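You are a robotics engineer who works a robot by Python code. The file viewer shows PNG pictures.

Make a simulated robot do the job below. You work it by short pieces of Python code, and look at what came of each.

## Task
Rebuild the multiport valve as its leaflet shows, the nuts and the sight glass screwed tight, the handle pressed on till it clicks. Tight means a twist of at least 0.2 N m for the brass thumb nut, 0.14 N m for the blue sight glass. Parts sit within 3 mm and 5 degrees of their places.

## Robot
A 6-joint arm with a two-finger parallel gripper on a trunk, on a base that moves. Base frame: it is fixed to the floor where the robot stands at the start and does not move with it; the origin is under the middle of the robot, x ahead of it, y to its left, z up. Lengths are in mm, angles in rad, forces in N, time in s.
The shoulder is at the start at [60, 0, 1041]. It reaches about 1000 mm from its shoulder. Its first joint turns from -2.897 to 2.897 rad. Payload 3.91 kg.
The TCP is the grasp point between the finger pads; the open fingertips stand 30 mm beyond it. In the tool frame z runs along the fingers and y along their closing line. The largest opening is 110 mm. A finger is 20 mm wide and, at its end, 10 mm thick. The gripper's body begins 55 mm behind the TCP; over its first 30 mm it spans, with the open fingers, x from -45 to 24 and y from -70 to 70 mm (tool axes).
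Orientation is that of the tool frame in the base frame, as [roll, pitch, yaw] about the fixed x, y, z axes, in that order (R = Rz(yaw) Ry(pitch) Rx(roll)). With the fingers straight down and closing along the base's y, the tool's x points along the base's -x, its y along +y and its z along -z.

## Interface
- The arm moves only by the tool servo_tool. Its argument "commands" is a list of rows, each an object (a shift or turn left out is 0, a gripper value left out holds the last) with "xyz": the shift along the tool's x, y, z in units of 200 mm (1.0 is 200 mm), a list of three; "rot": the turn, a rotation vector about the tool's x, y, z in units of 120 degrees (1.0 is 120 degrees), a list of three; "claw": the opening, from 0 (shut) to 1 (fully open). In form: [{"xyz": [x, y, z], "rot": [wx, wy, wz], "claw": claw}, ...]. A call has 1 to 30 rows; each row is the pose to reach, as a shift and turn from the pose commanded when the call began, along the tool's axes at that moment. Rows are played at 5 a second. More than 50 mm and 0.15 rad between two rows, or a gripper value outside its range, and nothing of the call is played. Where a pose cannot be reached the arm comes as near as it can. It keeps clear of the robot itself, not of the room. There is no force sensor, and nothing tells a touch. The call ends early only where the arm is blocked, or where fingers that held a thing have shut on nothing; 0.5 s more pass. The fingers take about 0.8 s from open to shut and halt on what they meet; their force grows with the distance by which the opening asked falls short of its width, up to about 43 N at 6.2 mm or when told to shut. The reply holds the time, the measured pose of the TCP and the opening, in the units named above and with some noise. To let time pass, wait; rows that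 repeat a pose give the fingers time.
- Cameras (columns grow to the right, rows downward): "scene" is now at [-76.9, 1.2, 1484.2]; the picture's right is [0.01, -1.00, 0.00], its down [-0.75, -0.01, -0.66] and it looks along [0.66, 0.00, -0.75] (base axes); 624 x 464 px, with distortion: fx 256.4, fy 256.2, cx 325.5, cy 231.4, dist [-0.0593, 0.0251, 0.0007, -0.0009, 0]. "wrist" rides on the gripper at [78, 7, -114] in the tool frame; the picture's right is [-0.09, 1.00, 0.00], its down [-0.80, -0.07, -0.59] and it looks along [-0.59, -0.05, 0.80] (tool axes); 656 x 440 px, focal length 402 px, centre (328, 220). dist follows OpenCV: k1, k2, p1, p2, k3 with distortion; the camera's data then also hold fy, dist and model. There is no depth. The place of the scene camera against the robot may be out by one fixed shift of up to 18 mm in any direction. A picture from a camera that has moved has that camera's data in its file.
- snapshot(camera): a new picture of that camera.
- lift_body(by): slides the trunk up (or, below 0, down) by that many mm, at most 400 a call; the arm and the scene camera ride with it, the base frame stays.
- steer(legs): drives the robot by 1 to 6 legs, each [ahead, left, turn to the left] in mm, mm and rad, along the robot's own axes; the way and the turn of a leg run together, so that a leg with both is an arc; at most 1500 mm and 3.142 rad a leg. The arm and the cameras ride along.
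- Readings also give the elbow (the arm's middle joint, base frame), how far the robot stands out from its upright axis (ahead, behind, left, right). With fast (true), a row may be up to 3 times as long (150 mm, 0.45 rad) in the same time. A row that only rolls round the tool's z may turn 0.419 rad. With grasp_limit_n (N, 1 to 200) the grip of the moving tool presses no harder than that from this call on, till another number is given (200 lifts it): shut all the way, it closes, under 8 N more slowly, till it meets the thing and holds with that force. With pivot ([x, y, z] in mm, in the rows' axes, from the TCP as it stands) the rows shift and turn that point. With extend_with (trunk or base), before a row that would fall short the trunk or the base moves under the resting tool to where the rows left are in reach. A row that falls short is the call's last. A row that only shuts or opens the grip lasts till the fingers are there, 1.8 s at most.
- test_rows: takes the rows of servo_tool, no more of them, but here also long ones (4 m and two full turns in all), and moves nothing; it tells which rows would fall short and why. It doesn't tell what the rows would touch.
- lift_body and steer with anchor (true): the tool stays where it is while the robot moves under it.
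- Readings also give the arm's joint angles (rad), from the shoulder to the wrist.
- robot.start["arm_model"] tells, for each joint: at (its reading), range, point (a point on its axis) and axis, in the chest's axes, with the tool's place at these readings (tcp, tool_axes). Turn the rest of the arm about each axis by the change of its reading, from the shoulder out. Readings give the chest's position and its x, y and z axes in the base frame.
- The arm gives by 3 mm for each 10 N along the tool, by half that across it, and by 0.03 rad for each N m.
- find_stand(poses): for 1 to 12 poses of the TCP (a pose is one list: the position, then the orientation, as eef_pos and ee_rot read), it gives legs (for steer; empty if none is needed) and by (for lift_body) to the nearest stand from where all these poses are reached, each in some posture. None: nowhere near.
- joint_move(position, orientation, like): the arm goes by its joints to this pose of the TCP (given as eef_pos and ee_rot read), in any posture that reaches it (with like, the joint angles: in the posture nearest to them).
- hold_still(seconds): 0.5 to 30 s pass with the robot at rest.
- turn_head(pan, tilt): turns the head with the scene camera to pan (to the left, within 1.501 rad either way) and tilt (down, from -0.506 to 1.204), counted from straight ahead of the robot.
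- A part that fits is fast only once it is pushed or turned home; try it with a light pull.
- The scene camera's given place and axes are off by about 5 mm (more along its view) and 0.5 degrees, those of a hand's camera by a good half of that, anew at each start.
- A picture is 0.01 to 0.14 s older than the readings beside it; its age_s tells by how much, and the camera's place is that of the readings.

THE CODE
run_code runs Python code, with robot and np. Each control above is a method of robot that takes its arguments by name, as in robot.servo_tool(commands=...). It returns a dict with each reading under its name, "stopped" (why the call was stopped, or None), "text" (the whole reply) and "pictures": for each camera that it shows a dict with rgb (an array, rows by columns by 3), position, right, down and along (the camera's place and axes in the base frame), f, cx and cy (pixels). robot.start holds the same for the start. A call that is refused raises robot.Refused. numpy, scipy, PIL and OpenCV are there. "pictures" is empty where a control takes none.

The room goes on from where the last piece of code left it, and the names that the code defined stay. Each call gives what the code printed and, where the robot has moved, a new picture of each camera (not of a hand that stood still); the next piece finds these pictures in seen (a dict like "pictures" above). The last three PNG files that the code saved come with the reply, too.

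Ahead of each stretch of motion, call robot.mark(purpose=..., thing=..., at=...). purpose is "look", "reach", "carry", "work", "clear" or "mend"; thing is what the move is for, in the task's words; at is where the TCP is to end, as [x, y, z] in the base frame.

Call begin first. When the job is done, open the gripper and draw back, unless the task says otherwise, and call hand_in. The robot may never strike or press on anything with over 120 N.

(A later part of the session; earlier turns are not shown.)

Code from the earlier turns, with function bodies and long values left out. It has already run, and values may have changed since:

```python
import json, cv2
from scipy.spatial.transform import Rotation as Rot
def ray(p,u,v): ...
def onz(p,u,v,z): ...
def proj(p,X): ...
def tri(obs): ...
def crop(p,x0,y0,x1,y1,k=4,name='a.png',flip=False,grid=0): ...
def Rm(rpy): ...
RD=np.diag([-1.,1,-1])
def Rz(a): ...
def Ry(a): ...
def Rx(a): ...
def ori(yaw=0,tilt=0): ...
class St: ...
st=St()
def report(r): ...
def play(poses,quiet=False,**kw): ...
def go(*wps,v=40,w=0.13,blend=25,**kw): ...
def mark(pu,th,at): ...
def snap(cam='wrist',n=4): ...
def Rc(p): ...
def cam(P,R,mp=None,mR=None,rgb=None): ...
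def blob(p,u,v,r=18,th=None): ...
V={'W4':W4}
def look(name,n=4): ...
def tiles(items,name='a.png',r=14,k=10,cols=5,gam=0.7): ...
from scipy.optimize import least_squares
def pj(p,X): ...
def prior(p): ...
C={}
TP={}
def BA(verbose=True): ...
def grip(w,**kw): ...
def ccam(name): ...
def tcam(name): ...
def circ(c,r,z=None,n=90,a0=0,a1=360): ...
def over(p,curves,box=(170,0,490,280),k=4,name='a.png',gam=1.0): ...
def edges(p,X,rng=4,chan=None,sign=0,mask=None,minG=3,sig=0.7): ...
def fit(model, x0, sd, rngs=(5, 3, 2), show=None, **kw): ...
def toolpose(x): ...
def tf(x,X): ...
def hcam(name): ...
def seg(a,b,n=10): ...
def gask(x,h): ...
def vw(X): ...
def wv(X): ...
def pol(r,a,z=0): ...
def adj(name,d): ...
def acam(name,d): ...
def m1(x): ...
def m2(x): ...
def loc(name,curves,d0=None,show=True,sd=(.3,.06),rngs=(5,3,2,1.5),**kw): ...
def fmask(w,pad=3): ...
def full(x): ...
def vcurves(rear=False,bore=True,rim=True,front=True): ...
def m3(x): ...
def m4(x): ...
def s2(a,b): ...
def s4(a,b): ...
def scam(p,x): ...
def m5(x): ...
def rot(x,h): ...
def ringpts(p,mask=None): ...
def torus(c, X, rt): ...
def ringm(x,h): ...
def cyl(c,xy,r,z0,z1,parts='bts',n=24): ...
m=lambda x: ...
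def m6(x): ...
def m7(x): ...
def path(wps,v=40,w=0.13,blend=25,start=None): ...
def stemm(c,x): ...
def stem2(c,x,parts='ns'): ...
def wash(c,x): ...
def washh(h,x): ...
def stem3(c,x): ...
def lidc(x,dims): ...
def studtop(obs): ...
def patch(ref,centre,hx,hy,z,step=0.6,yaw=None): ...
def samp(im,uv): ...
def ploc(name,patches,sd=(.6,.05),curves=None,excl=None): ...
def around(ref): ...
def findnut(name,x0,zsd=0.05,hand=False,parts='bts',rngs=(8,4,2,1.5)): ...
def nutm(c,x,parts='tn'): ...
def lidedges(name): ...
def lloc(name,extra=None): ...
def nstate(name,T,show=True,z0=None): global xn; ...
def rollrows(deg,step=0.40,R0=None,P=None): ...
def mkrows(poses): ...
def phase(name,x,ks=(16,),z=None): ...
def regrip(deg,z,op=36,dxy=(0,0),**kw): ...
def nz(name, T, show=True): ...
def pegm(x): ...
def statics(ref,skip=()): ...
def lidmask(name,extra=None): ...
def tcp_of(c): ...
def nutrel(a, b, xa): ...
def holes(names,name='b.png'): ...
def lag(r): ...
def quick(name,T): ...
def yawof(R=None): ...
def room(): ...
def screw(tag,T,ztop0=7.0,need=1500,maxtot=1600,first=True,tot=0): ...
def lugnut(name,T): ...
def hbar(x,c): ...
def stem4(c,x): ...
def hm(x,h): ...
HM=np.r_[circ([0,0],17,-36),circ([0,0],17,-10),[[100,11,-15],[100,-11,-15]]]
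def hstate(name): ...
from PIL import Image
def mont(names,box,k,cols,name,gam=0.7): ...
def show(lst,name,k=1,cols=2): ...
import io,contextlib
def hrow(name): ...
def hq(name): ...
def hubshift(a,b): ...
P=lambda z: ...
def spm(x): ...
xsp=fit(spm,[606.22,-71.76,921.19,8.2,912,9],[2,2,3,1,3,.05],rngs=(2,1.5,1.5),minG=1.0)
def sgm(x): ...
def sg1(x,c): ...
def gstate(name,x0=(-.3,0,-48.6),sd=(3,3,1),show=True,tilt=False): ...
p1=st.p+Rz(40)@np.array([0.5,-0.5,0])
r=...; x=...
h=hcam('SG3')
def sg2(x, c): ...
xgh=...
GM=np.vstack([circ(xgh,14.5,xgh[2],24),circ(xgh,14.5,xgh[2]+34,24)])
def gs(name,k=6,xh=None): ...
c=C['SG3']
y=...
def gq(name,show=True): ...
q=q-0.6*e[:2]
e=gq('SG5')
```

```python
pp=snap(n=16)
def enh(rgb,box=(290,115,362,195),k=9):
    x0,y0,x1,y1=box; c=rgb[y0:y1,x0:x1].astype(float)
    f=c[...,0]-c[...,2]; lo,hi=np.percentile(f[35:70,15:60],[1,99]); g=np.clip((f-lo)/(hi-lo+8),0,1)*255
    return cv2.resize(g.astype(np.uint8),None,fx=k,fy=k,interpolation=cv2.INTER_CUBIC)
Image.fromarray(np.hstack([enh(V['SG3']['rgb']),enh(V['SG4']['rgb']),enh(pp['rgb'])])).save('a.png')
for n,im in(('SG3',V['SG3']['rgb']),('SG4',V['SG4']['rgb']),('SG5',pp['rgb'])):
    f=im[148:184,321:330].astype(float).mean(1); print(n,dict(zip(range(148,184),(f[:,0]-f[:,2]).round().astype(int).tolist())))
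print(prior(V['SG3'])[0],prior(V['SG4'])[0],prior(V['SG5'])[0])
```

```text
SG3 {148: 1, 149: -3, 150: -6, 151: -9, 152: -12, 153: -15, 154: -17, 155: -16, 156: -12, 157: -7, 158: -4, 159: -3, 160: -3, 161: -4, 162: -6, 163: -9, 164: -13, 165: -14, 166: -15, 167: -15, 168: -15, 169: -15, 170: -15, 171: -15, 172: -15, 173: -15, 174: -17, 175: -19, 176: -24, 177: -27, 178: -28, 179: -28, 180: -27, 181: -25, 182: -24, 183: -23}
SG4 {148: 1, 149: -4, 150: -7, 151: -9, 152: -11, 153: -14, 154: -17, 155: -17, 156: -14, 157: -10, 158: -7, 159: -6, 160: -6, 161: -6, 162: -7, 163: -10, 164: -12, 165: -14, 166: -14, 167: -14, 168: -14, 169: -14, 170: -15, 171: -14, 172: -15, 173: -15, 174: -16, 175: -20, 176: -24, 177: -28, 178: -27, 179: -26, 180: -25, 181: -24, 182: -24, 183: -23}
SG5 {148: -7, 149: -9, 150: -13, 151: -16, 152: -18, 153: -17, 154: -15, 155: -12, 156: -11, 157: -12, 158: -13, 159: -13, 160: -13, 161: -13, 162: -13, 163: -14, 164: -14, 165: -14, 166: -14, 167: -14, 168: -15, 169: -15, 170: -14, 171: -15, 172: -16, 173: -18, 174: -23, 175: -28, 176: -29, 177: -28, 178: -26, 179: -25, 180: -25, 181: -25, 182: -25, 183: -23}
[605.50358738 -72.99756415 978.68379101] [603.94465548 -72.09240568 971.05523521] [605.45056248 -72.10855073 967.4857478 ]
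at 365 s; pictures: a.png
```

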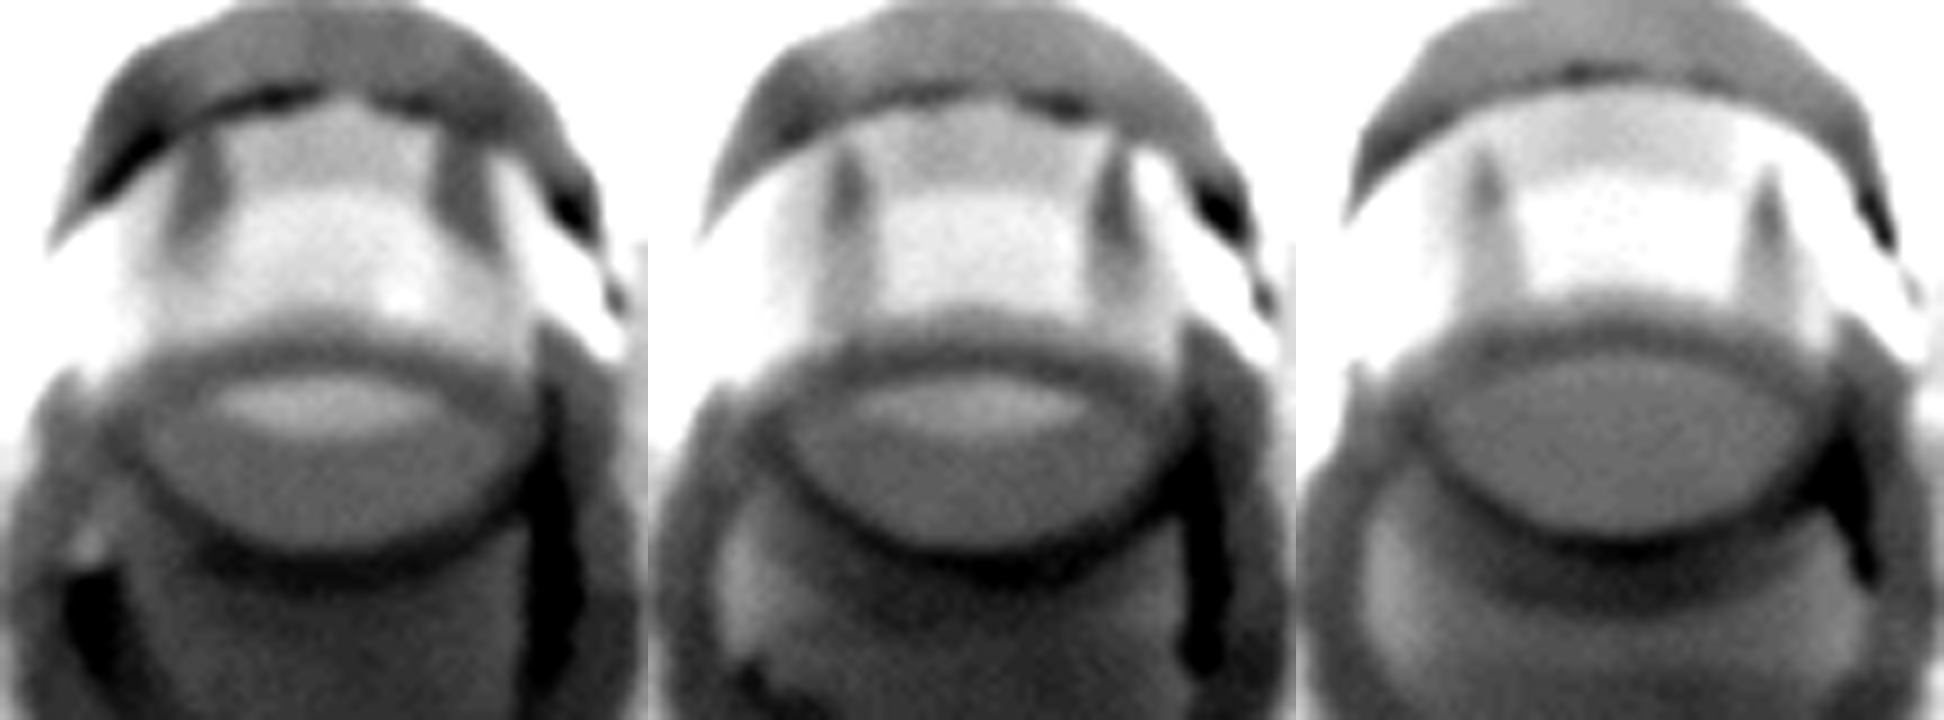

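```python
mark('work','sight glass',[606.6,-71.9,960])
p1=np.array([604.6,-70.1,962.5])
r=play([(p1,st.R,None)]+rollrows(95,P=p1)); tot=95
e=gq('SG6')
```

```text
t 367.0 pos [606.3, -69.8, 966.9] err [1.7 0.3 4.4] aerr [-0.11  0.15  0.24] w 25.3 stop None q [-0.389, 0.511, 0.0, 1.758, 0.0, 0.874, -1.166]
SG6 cmd [604.6 -70.1 962.5] true-cmd [ 2.11 -0.77  3.37] glass rel top [ 0.02 -0.69 -3.79] inhand [ -1.68   0.04 -48.08] aerr [-0.07  0.12  0.28] w 25.3
at 367 s; pictures: scene, wrist, a.png
```

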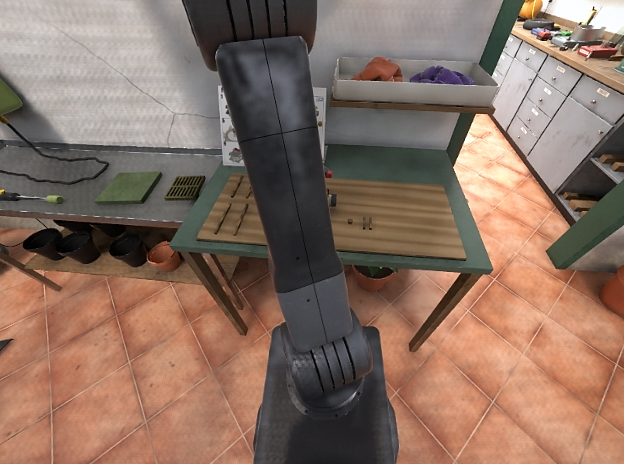

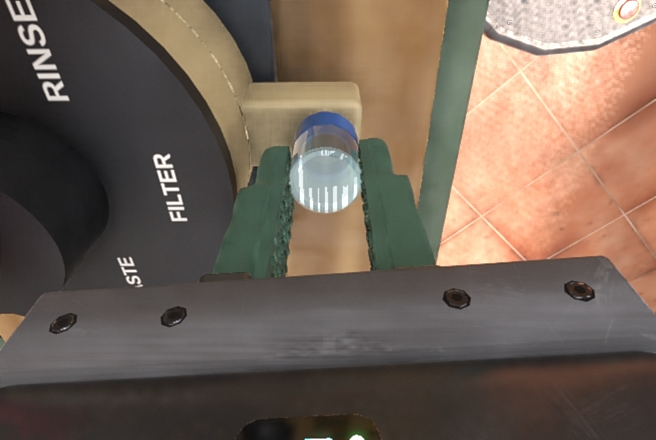

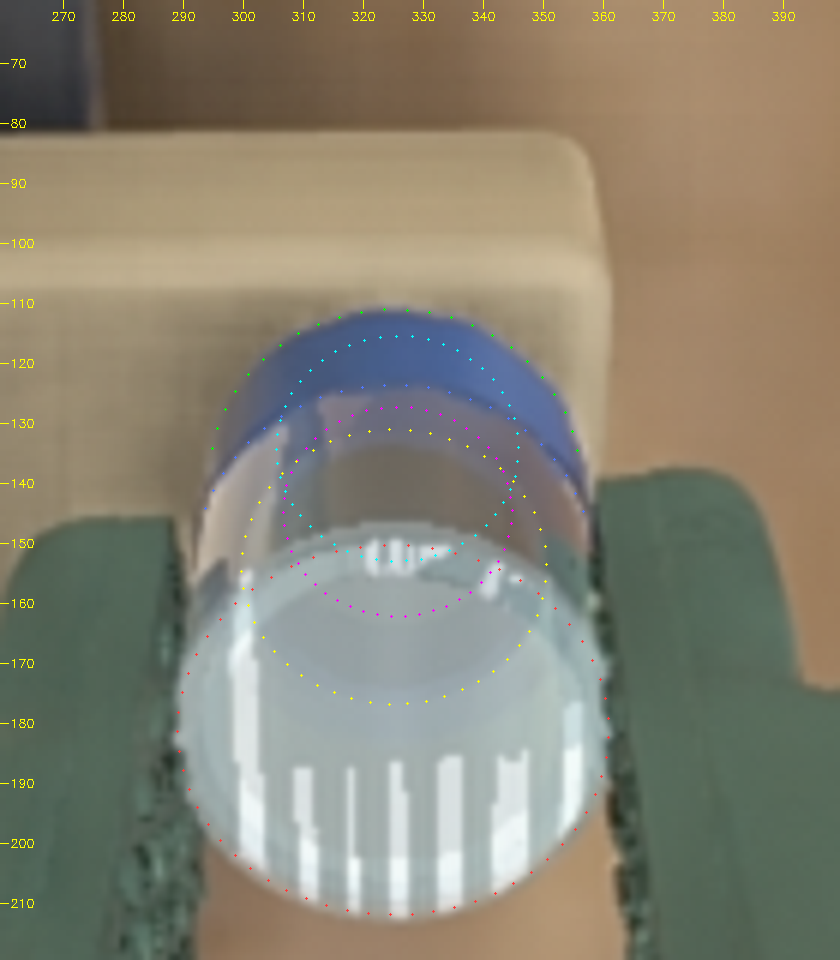

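```python
a=room(); r=play(rollrows(a)); tot+=a; print(tot)
try: e=gq('SG7')
except Exception as ex: print(ex)
print(prior(V['SG7'])[0])
```

```text
t 369.7 pos [606.0, -72.3, 964.7] err [ 1.4 -2.2  2.2] aerr [-0.14  0.05  0.63] w 25.3 stop None q [-0.389, 0.511, 0.0, 1.763, -0.003, 0.867, 2.948]
330.82942847584684
SG7 cmd [604.6 -70.1 962.5] true-cmd [ 2.17 -1.05  2.62] glass rel top [ 1.62  1.49 -4.92] inhand [ -1.6    0.06 -48.46] aerr [-0.17 -0.03  0.58] w 25.3
[606.03863342 -72.11413091 964.80298575]
at 370 s; pictures: scene, wrist, a.png
```

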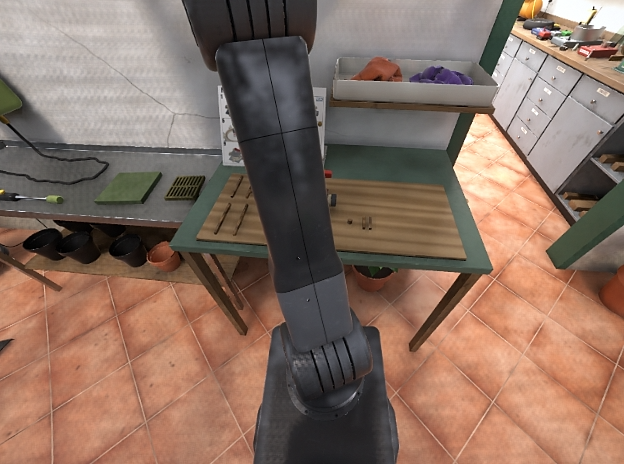

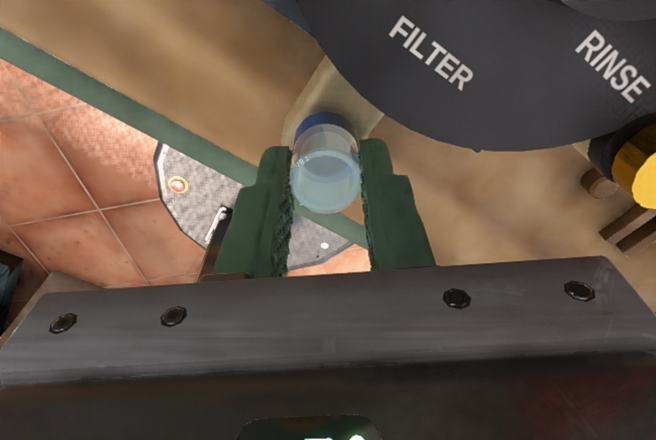

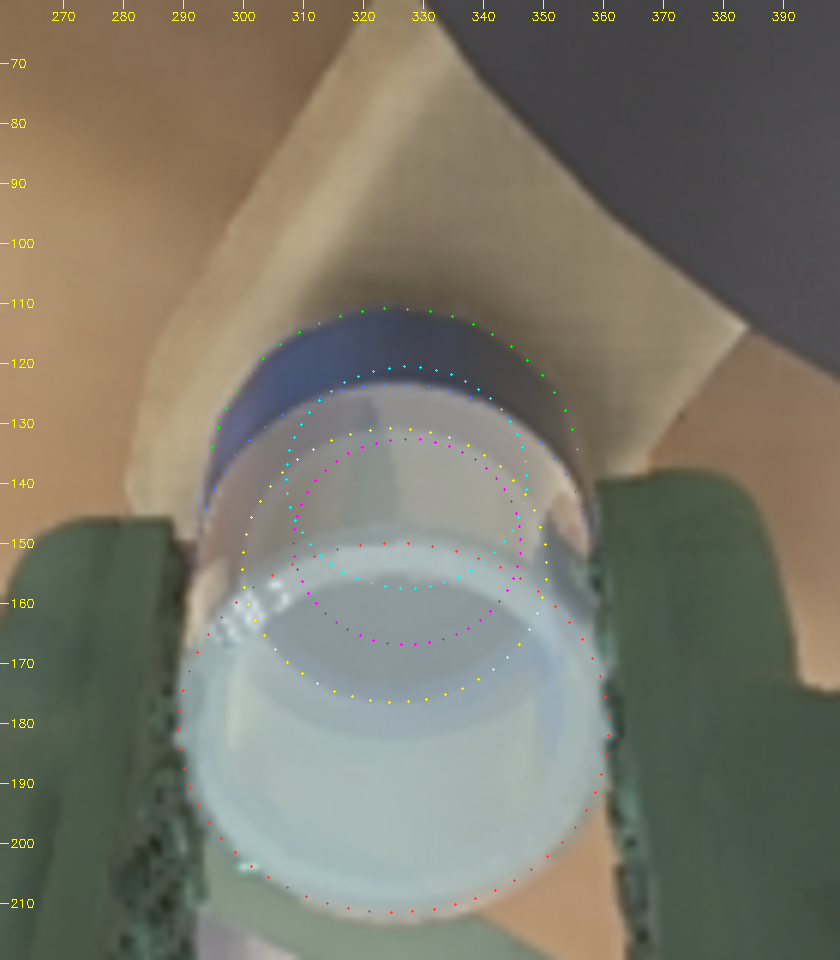

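```python
for n in V:
    if n[:3] in('NB_','NC_','ND_'):
        print(n,'q7',V[n]['q'][6],'lag %.2f'%np.degrees(Rot.from_matrix(prior(V[n])[1]@V[n]['cmdR'].T).as_rotvec())[2],end='; ')
print()
p1=np.array([604.7,-70.3,961.5])
r=play([(st.p,st.R,35/110),(p1,st.R,None)]+rollrows(-337,P=p1))
e=gq('SG8')
```

```text
NB_193_1 q7 -2.946 lag 0.12; NB_531_2 q7 2.953 lag -0.05; NB_531_3 q7 -2.95 lag -0.02; NB_869_4 q7 2.951 lag -0.15; NB_869_1 q7 -2.944 lag -0.14; NB_1207_2 q7 2.937 lag 0.18; NB_1207_3 q7 -2.958 lag 0.09; NB_1546_4 q7 2.939 lag 0.98; NC_192_1 q7 2.95 lag 0.19; NC_192_2 q7 -2.953 lag 0.27; NC_530_3 q7 2.953 lag 0.12; NC_530_4 q7 -2.948 lag 0.37; NC_868_5 q7 2.951 lag 0.26; NC_868_1 q7 -2.95 lag 0.11; NC_1206_2 q7 2.951 lag 0.14; NC_1206_3 q7 -2.95 lag 0.46; NC_1544_4 q7 2.944 lag 0.41; ND_215_1 q7 2.943 lag 0.42; ND_215_2 q7 -2.946 lag 0.01; ND_553_3 q7 2.951 lag -0.25; ND_553_4 q7 -2.95 lag -0.12; ND_891_5 q7 2.951 lag -0.24; ND_891_1 q7 -2.951 lag 0.07; ND_1229_2 q7 2.95 lag -0.02; ND_1229_3 q7 -2.95 lag -0.11; ND_1533_4 q7 2.342 lag 0.64; 
t 373.9 pos [606.0, -71.3, 963.1] err [ 1.3 -1.   1.6] aerr [-0.39  0.05  0.03] w 34.6 stop None q [-0.391, 0.517, 0.0, 1.763, -0.007, 0.866, -2.922]
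SG8 cmd [604.7 -70.3 961.5] true-cmd [ 1.64 -1.95  0.64] glass rel top [ 1.48 -0.72 -5.22] inhand [ -1.66   0.38 -45.78] aerr [-0.42  0.03  0.08] w 34.6
at 374 s; pictures: scene, wrist, a.png
```

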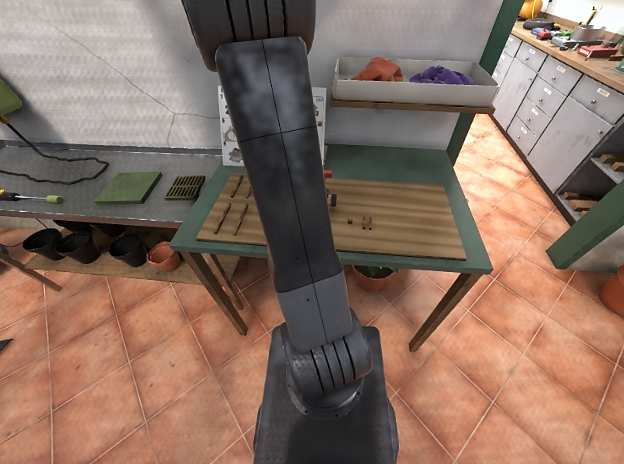

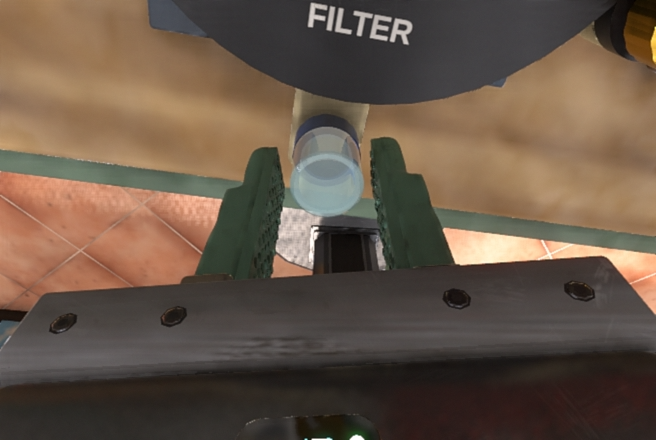

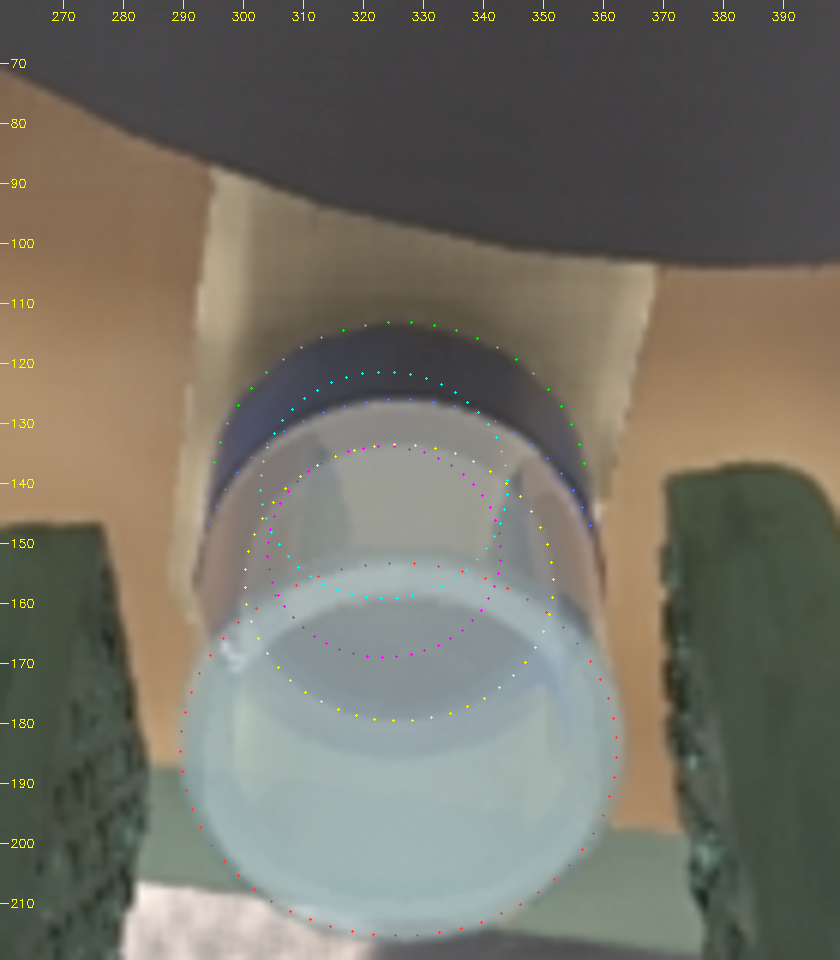

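```python
r=play([(st.p,st.R,0.0)],grasp_limit_n=25,quiet=True); e=gq('SG9')
a=room(); r=play(rollrows(a)); tot+=a; print(tot)
e=gq('SG10'); print(prior(V['SG9'])[0],prior(V['SG10'])[0])
```

```text
SG9 cmd [604.7 -70.3 961.5] true-cmd [ 1.76 -1.57  0.7 ] glass rel top [ 1.59  0.07 -5.3 ] inhand [ -1.64  -0.   -45.92] aerr [-0.37 -0.07  0.21] w 26.0
t 378.4 pos [605.4, -72.4, 960.5] err [ 0.7 -2.1 -1. ] aerr [-0.14  0.04  0.3 ] w 25.9 stop None q [-0.389, 0.518, 0.0, 1.766, -0.003, 0.857, 2.944]
667.1556542176401
SG10 cmd [604.7 -70.3 961.5] true-cmd [ 1.76 -1.81 -1.31] glass rel top [ 1.06  0.41 -7.79] inhand [ -1.38   0.04 -46.4 ] aerr [-0.18  0.04  0.2 ] w 25.9
[605.39832596 -71.77374772 962.49274614] [604.82640041 -71.9821665  960.64684725]
at 378 s; pictures: scene, wrist, a.png
```

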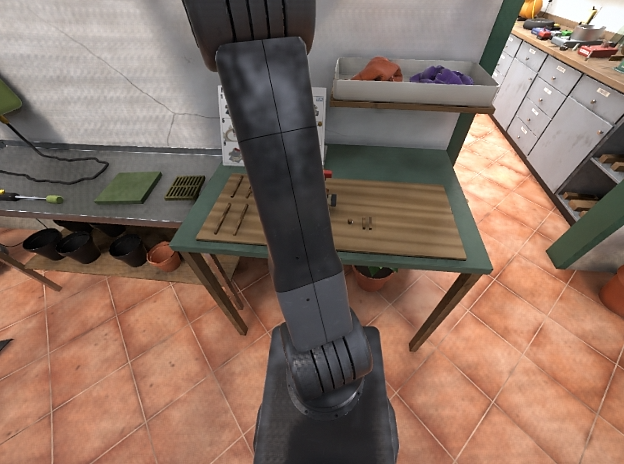

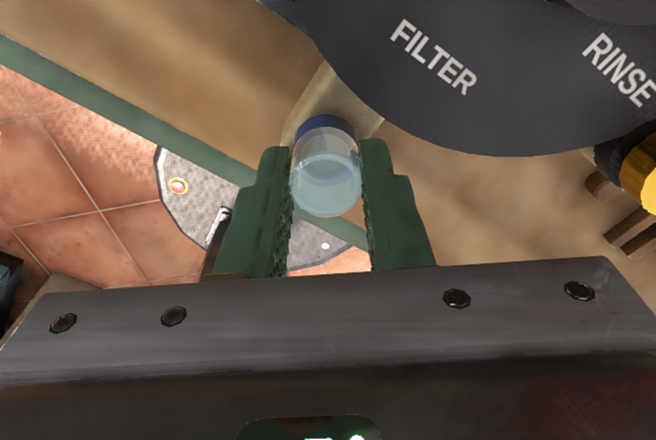

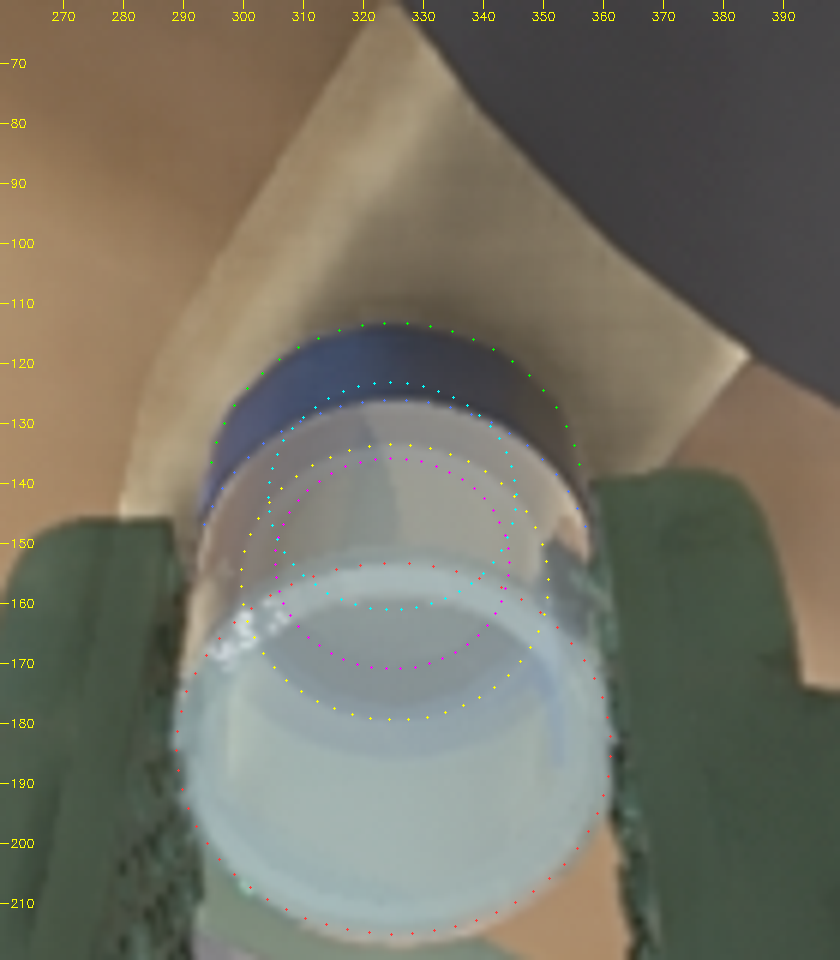

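```python
r=regrip(337,958.3,op=35,grasp_limit_n=25,quiet=True); e=gq('SG11')
r=play(rollrows(115)); tot+=115; print(tot)
e=gq('SG12'); print(prior(V['SG11'])[0],prior(V['SG12'])[0])
```

```text
SG11 cmd [604.7 -70.3 958.3] true-cmd [ 1.74 -1.65  0.93] glass rel top [ 1.57  0.07 -6.78] inhand [ -1.79   0.04 -44.43] aerr [-0.29  0.13  0.35] w 26.1
t 385.7 pos [606.3, -70.3, 957.9] err [ 1.6  0.  -0.4] aerr [-0.16  0.07  0.16] w 26.0 stop None q [-0.387, 0.525, 0.0, 1.763, 0.002, 0.855, -0.937]
782.1556542176401
SG12 cmd [604.7 -70.3 958.3] true-cmd [ 2.12 -0.9   0.18] glass rel top [ -0.07   0.25 -10.29] inhand [ -0.44   0.17 -47.19] aerr [-0.11  0.1   0.19] w 26.0
[605.73967909 -71.99277622 959.61698299] [606.83589068 -70.87768305 958.53341298]
at 386 s; pictures: scene, wrist, a.png
```

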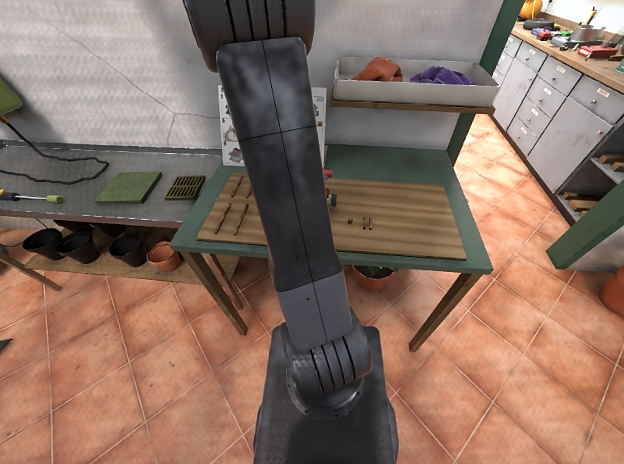

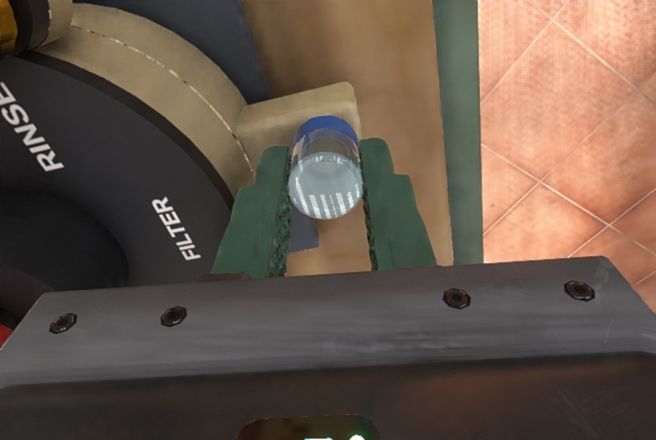

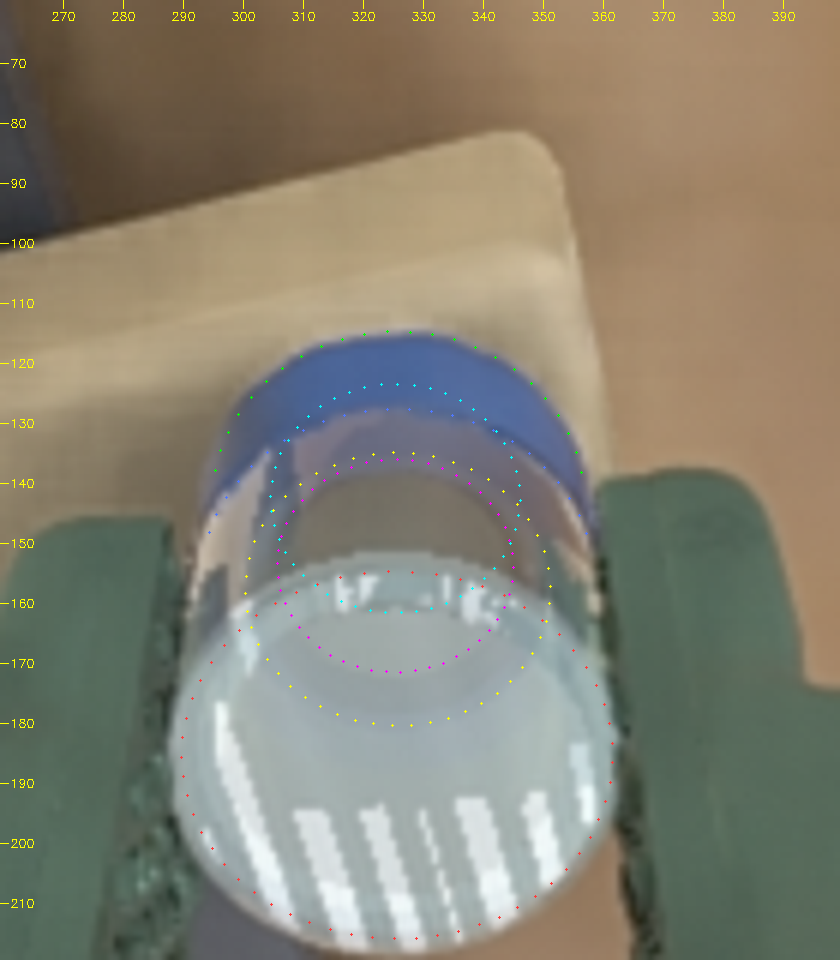

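```python
a=room(); r=play(rollrows(a)); tot+=a; print(tot)
e=gq('SG13'); print(prior(V['SG13'])[0])
def gph(name,ks=(12,16,20,24),plot=None):
    h=hcam(name)
    with contextlib.redirect_stdout(io.StringIO()):
        x=fit(lambda x:cyl(h,x[:2],13.86,x[2],x[2]+12,'b',n=60),[-.3,0,-48],[.05,1,4],rngs=(6,3,1.5),chan=(-1,0,1),minG=1.)
    X=circ(x,13.86,x[2],141,110,250); E,n,ok=edges(h,X,2,sig=0.6,minG=1.0)
    Q=np.array([onz(h,*u,x[2]) for u in E[ok]])-x[:3]; rr=np.hypot(Q[:,0],Q[:,1]); t=np.unwrap(np.arctan2(Q[:,1],Q[:,0])); out=[]
    for k in ks:
        tt=t-np.pi; A=np.c_[np.ones_like(t),tt,tt**2,tt**3,tt**4,tt**5,np.cos(k*t),np.sin(k*t)]
        b=least_squares(lambda b:A@b-rr,np.r_[13.86,np.zeros(7)],loss='cauchy',f_scale=0.1).x
        out.append((k,round(float(np.hypot(b[-2],b[-1])),3),round(float(np.degrees(np.arctan2(b[-1],b[-2]))/k),1)))
    print(name,'z in hand %.2f'%x[2],'abs %.2f'%(x[2]+TP[name][0][2] if name in TP else 0),out)
for i in range(1,14): gph('SG%d'%i)
```

```text
t 388.2 pos [605.2, -72.0, 957.4] err [ 0.5 -1.7 -0.9] aerr [-0.15  0.17 -0.02] w 26.0 stop None q [-0.387, 0.527, 0.0, 1.766, 0.0, 0.85, 2.955]
1004.864349184991
SG13 cmd [604.7 -70.3 958.3] true-cmd [ 2.07 -0.82 -1.06] glass rel top [ 1.56  1.55 -8.93] inhand [ -1.68   0.11 -44.6 ] aerr [-0.12  0.18 -0.04] w 26.0
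[605.54747211 -72.66708333 957.43661291]
SG1 z in hand -47.01 abs 0.00 [(12, 0.111, 6.8), (16, 0.015, 10.2), (20, 0.023, 0.4), (24, 0.031, 3.0)]
SG2 z in hand -48.48 abs 0.00 [(12, 0.115, 7.1), (16, 0.054, -0.9), (20, 0.062, -4.2), (24, 0.007, 6.1)]
SG3 z in hand -48.30 abs 930.59 [(12, 0.122, 6.0), (16, 0.035, -4.1), (20, 0.034, -4.0), (24, 0.018, -3.6)]
SG4 z in hand -48.25 abs 922.87 [(12, 0.09, 5.8), (16, 0.025, -4.2), (20, 0.071, -4.4), (24, 0.031, -3.7)]
SG5 z in hand -50.20 abs 916.48 [(12, 0.1, -0.4), (16, 0.015, -10.1), (20, 0.035, -8.4), (24, 0.011, -6.2)]
SG6 z in hand -50.24 abs 915.82 [(12, 0.087, -0.3), (16, 0.015, 8.9), (20, 0.017, 7.5), (24, 0.009, -3.3)]
SG7 z in hand -50.43 abs 915.54 [(12, 0.104, 1.0), (16, 0.047, -6.4), (20, 0.024, -8.7), (24, 0.02, -0.5)]
SG8 z in hand -47.66 abs 913.73 [(12, 0.093, -7.1), (16, 0.045, 4.0), (20, 0.053, -4.6), (24, 0.053, 2.1)]
SG9 z in hand -48.01 abs 914.20 [(12, 0.082, -5.7), (16, 0.02, 7.1), (20, 0.029, -5.2), (24, 0.05, 0.9)]
SG10 z in hand -47.66 abs 912.58 [(12, 0.098, -5.4), (16, 0.055, 5.1), (20, 0.053, -5.2), (24, 0.048, 2.5)]
SG11 z in hand -46.70 abs 912.43 [(12, 0.097, -12.7), (16, 0.044, 0.0), (20, 0.05, 3.6), (24, 0.06, -5.5)]
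SG12 z in hand -46.38 abs 912.73 [(12, 0.105, -13.0), (16, 0.054, 2.5), (20, 0.012, 4.7), (24, 0.045, -7.2)]
SG13 z in hand -46.56 abs 911.23 [(12, 0.11, -12.4), (16, 0.052, 1.2), (20, 0.024, 3.4), (24, 0.06, -5.7)]
at 388 s; pictures: scene, wrist, a.png
```

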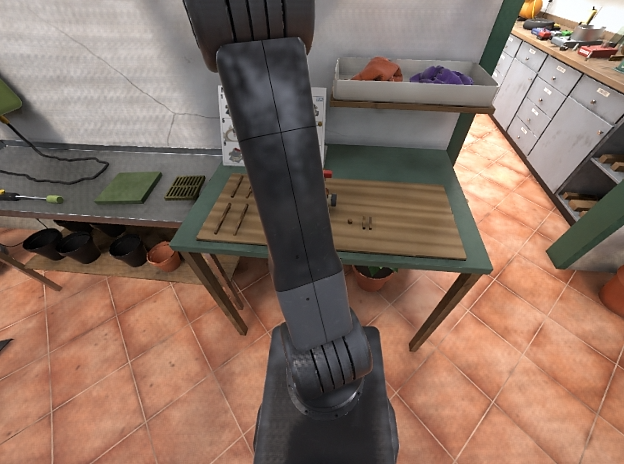

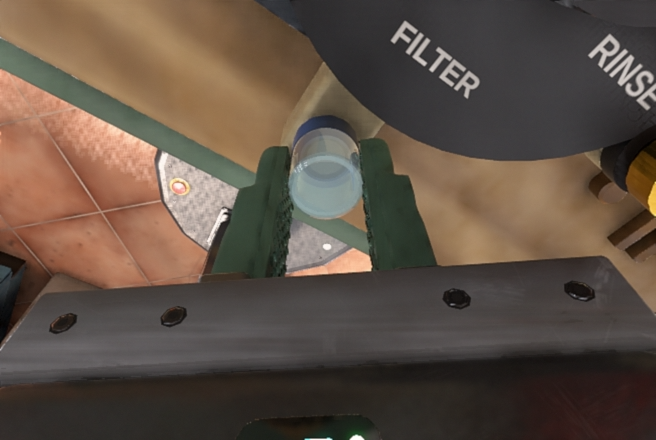

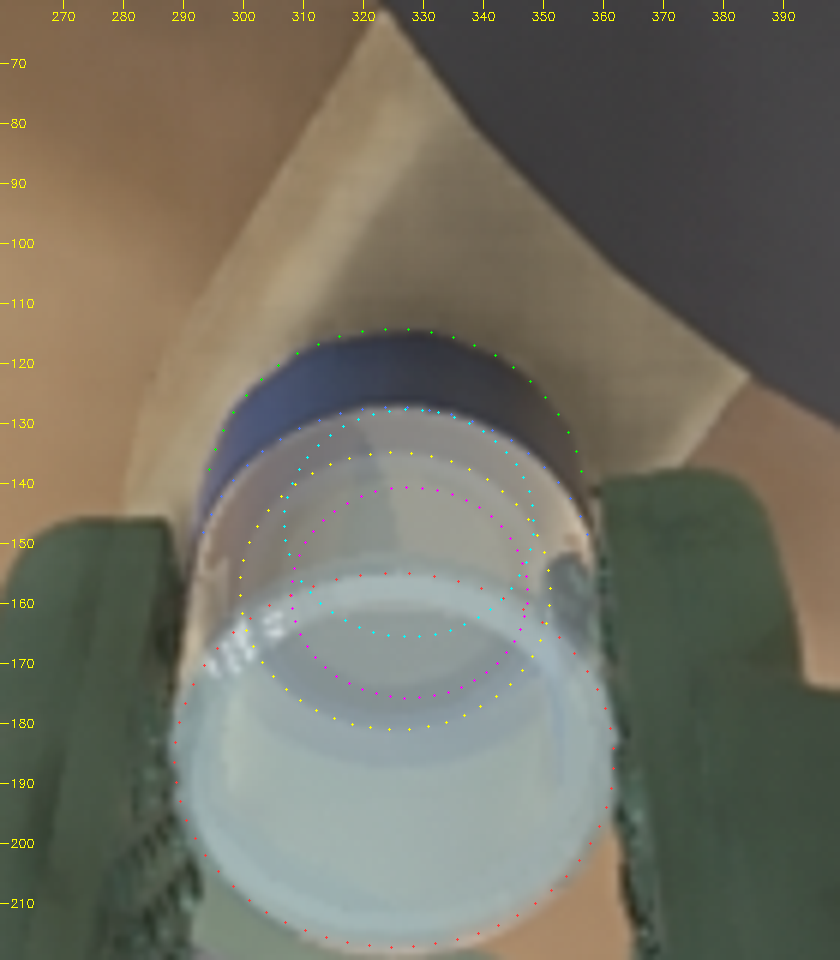

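```python
r=regrip(337,957.3,op=35,grasp_limit_n=25,quiet=True); e=gq('SG14'); gph('SG14')
r=play(rollrows(135)); tot+=135; print(tot)
e=gq('SG15'); gph('SG15')
```

```text
SG14 cmd [604.7 -70.3 957.3] true-cmd [ 2.05 -1.5   0.93] glass rel top [ 1.66  0.06 -8.56] inhand [ -1.45   0.02 -45.21] aerr [-0.39 -0.01  0.15] w 26.0
SG14 z in hand -46.63 abs 911.37 [(12, 0.113, 10.2), (16, 0.035, -0.2), (20, 0.033, 6.7), (24, 0.034, 3.2)]
t 395.1 pos [606.3, -70.2, 958.8] err [1.6 0.1 1.5] aerr [-0.45  0.06  0.36] w 26.6 stop None q [-0.393, 0.524, 0.0, 1.766, -0.007, 0.852, -0.567]
1139.8643491849912
SG15 cmd [604.7 -70.3 957.3] true-cmd [ 2.41 -0.43  1.18] glass rel top [-0.91 -0.84 -7.42] inhand [ -2.28   0.22 -44.33] aerr [-0.36  0.02  0.3 ] w 26.6
SG15 z in hand -47.48 abs 911.42 [(12, 0.094, 11.5), (16, 0.03, 1.5), (20, 0.034, 1.0), (24, 0.035, 4.7)]
at 395 s; pictures: scene, wrist, a.png
```

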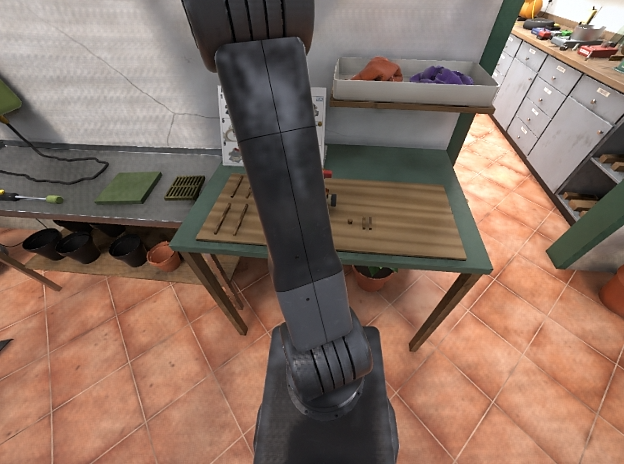

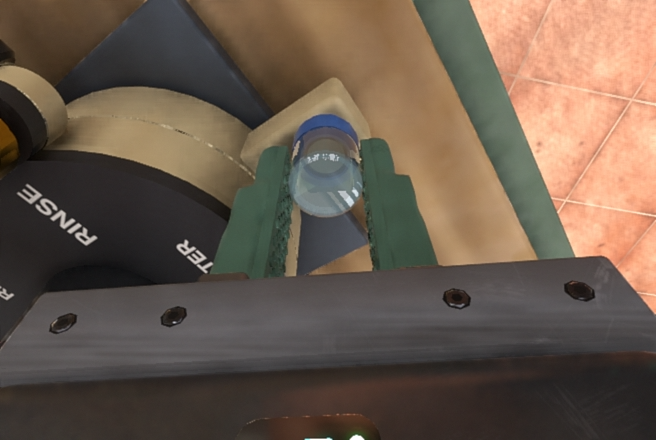

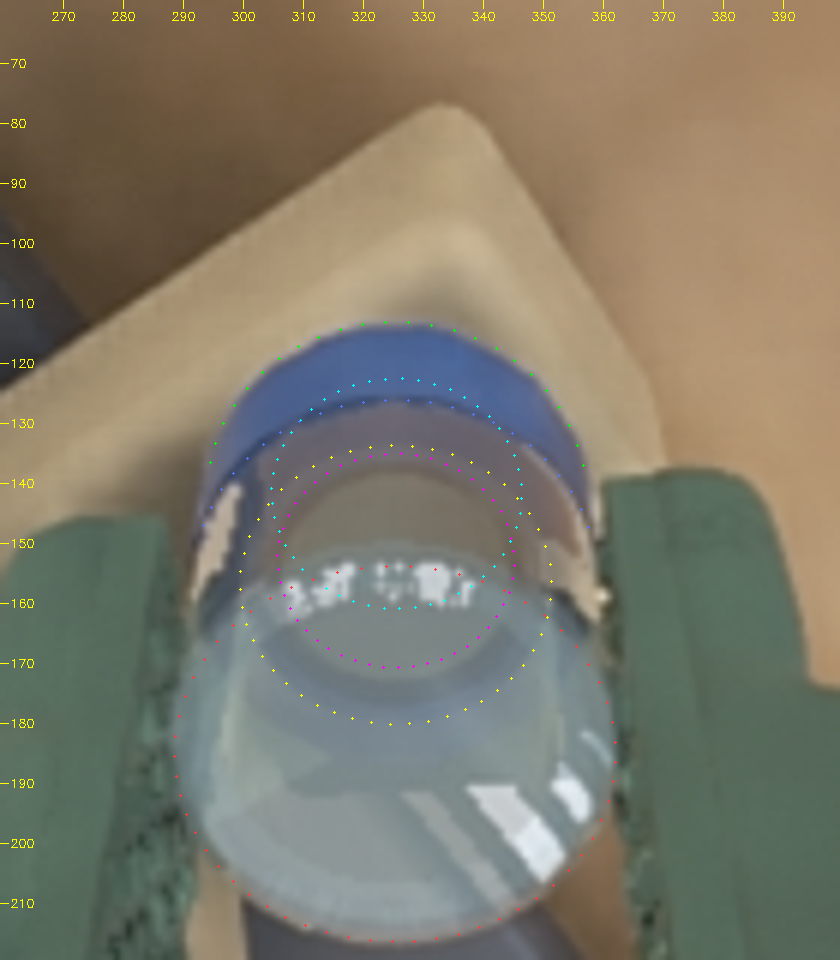

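```python
r=play([(st.p,st.R,0.0)]+[(st.p,Rz(-a)@st.R,None) for a in(4,11,15)],grasp_limit_n=35); tot+=15
e=gq('SG16'); gph('SG16')
```

```text
t 396.1 pos [606.0, -70.7, 958.9] err [ 1.3 -0.4  1.6] aerr [-0.34  0.17  0.52] w 25.7 stop None q [-0.393, 0.525, 0.0, 1.766, -0.009, 0.855, -0.307]
SG16 cmd [604.7 -70.3 957.3] true-cmd [ 1.06 -1.11  1.75] glass rel top [-2.36 -0.84 -6.71] inhand [ -1.83   0.19 -44.19] aerr [-0.42  0.1   0.45] w 25.7
SG16 z in hand -45.81 abs 913.65 [(12, 0.099, -2.9), (16, 0.034, 8.3), (20, 0.031, -0.4), (24, 0.024, 0.7)]
at 396 s; pictures: scene, wrist, a.png
```

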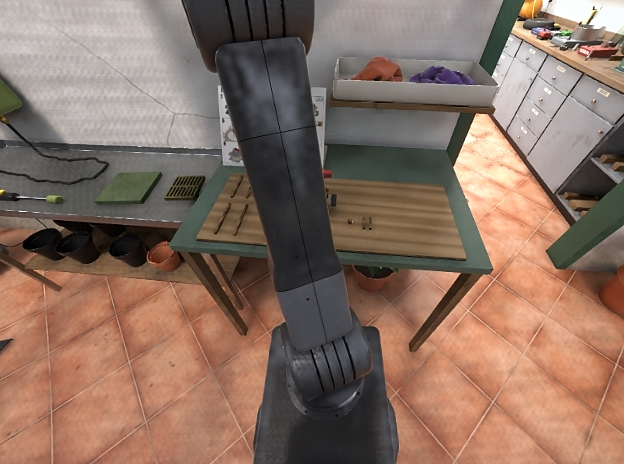

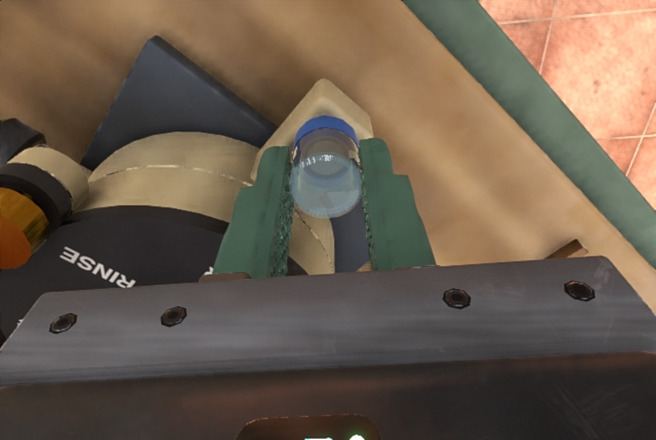

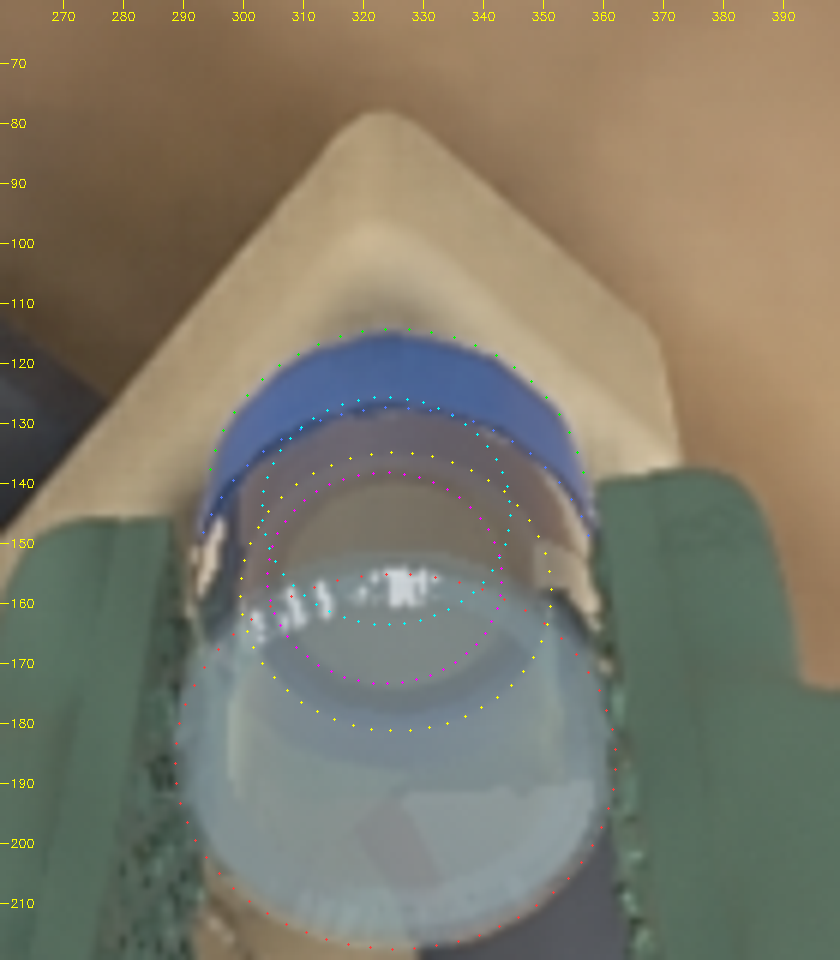

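```python
mark('clear','sight glass',[600,-215,1140])
p0=st.p.copy()
play([(p0,st.R,36/110)],quiet=True)
r=go(([p0[0],p0[1],1000],None,None,22),([601,-110,1070],ori(42,5),75),([600,-215,1140],ori(47,14),110),grasp_limit_n=200)
look('F0',n=8); c=ccam('F0')
crop(V['F0'],130,0,530,280,4,'a.png')
SF=snap('scene',n=6); crop(SF,170,70,500,290,4,'b.png')
```

```text
t 399.9 pos [603.5, -216.5, 1141.2] err [ 3.5 -1.5  1.2] aerr [-0.24  0.02  0.15] w 109.5 stop None q [0.056, 0.185, 0.0, 1.585, 0.194, 1.22, -0.929]
F0 cam-derived err [ 4.  -1.7  1.1] [-0.42 -0.02  0.18] chest [142.3, -169.1, 1041.2]
at 400 s; pictures: scene, wrist, a.png, b.png
```

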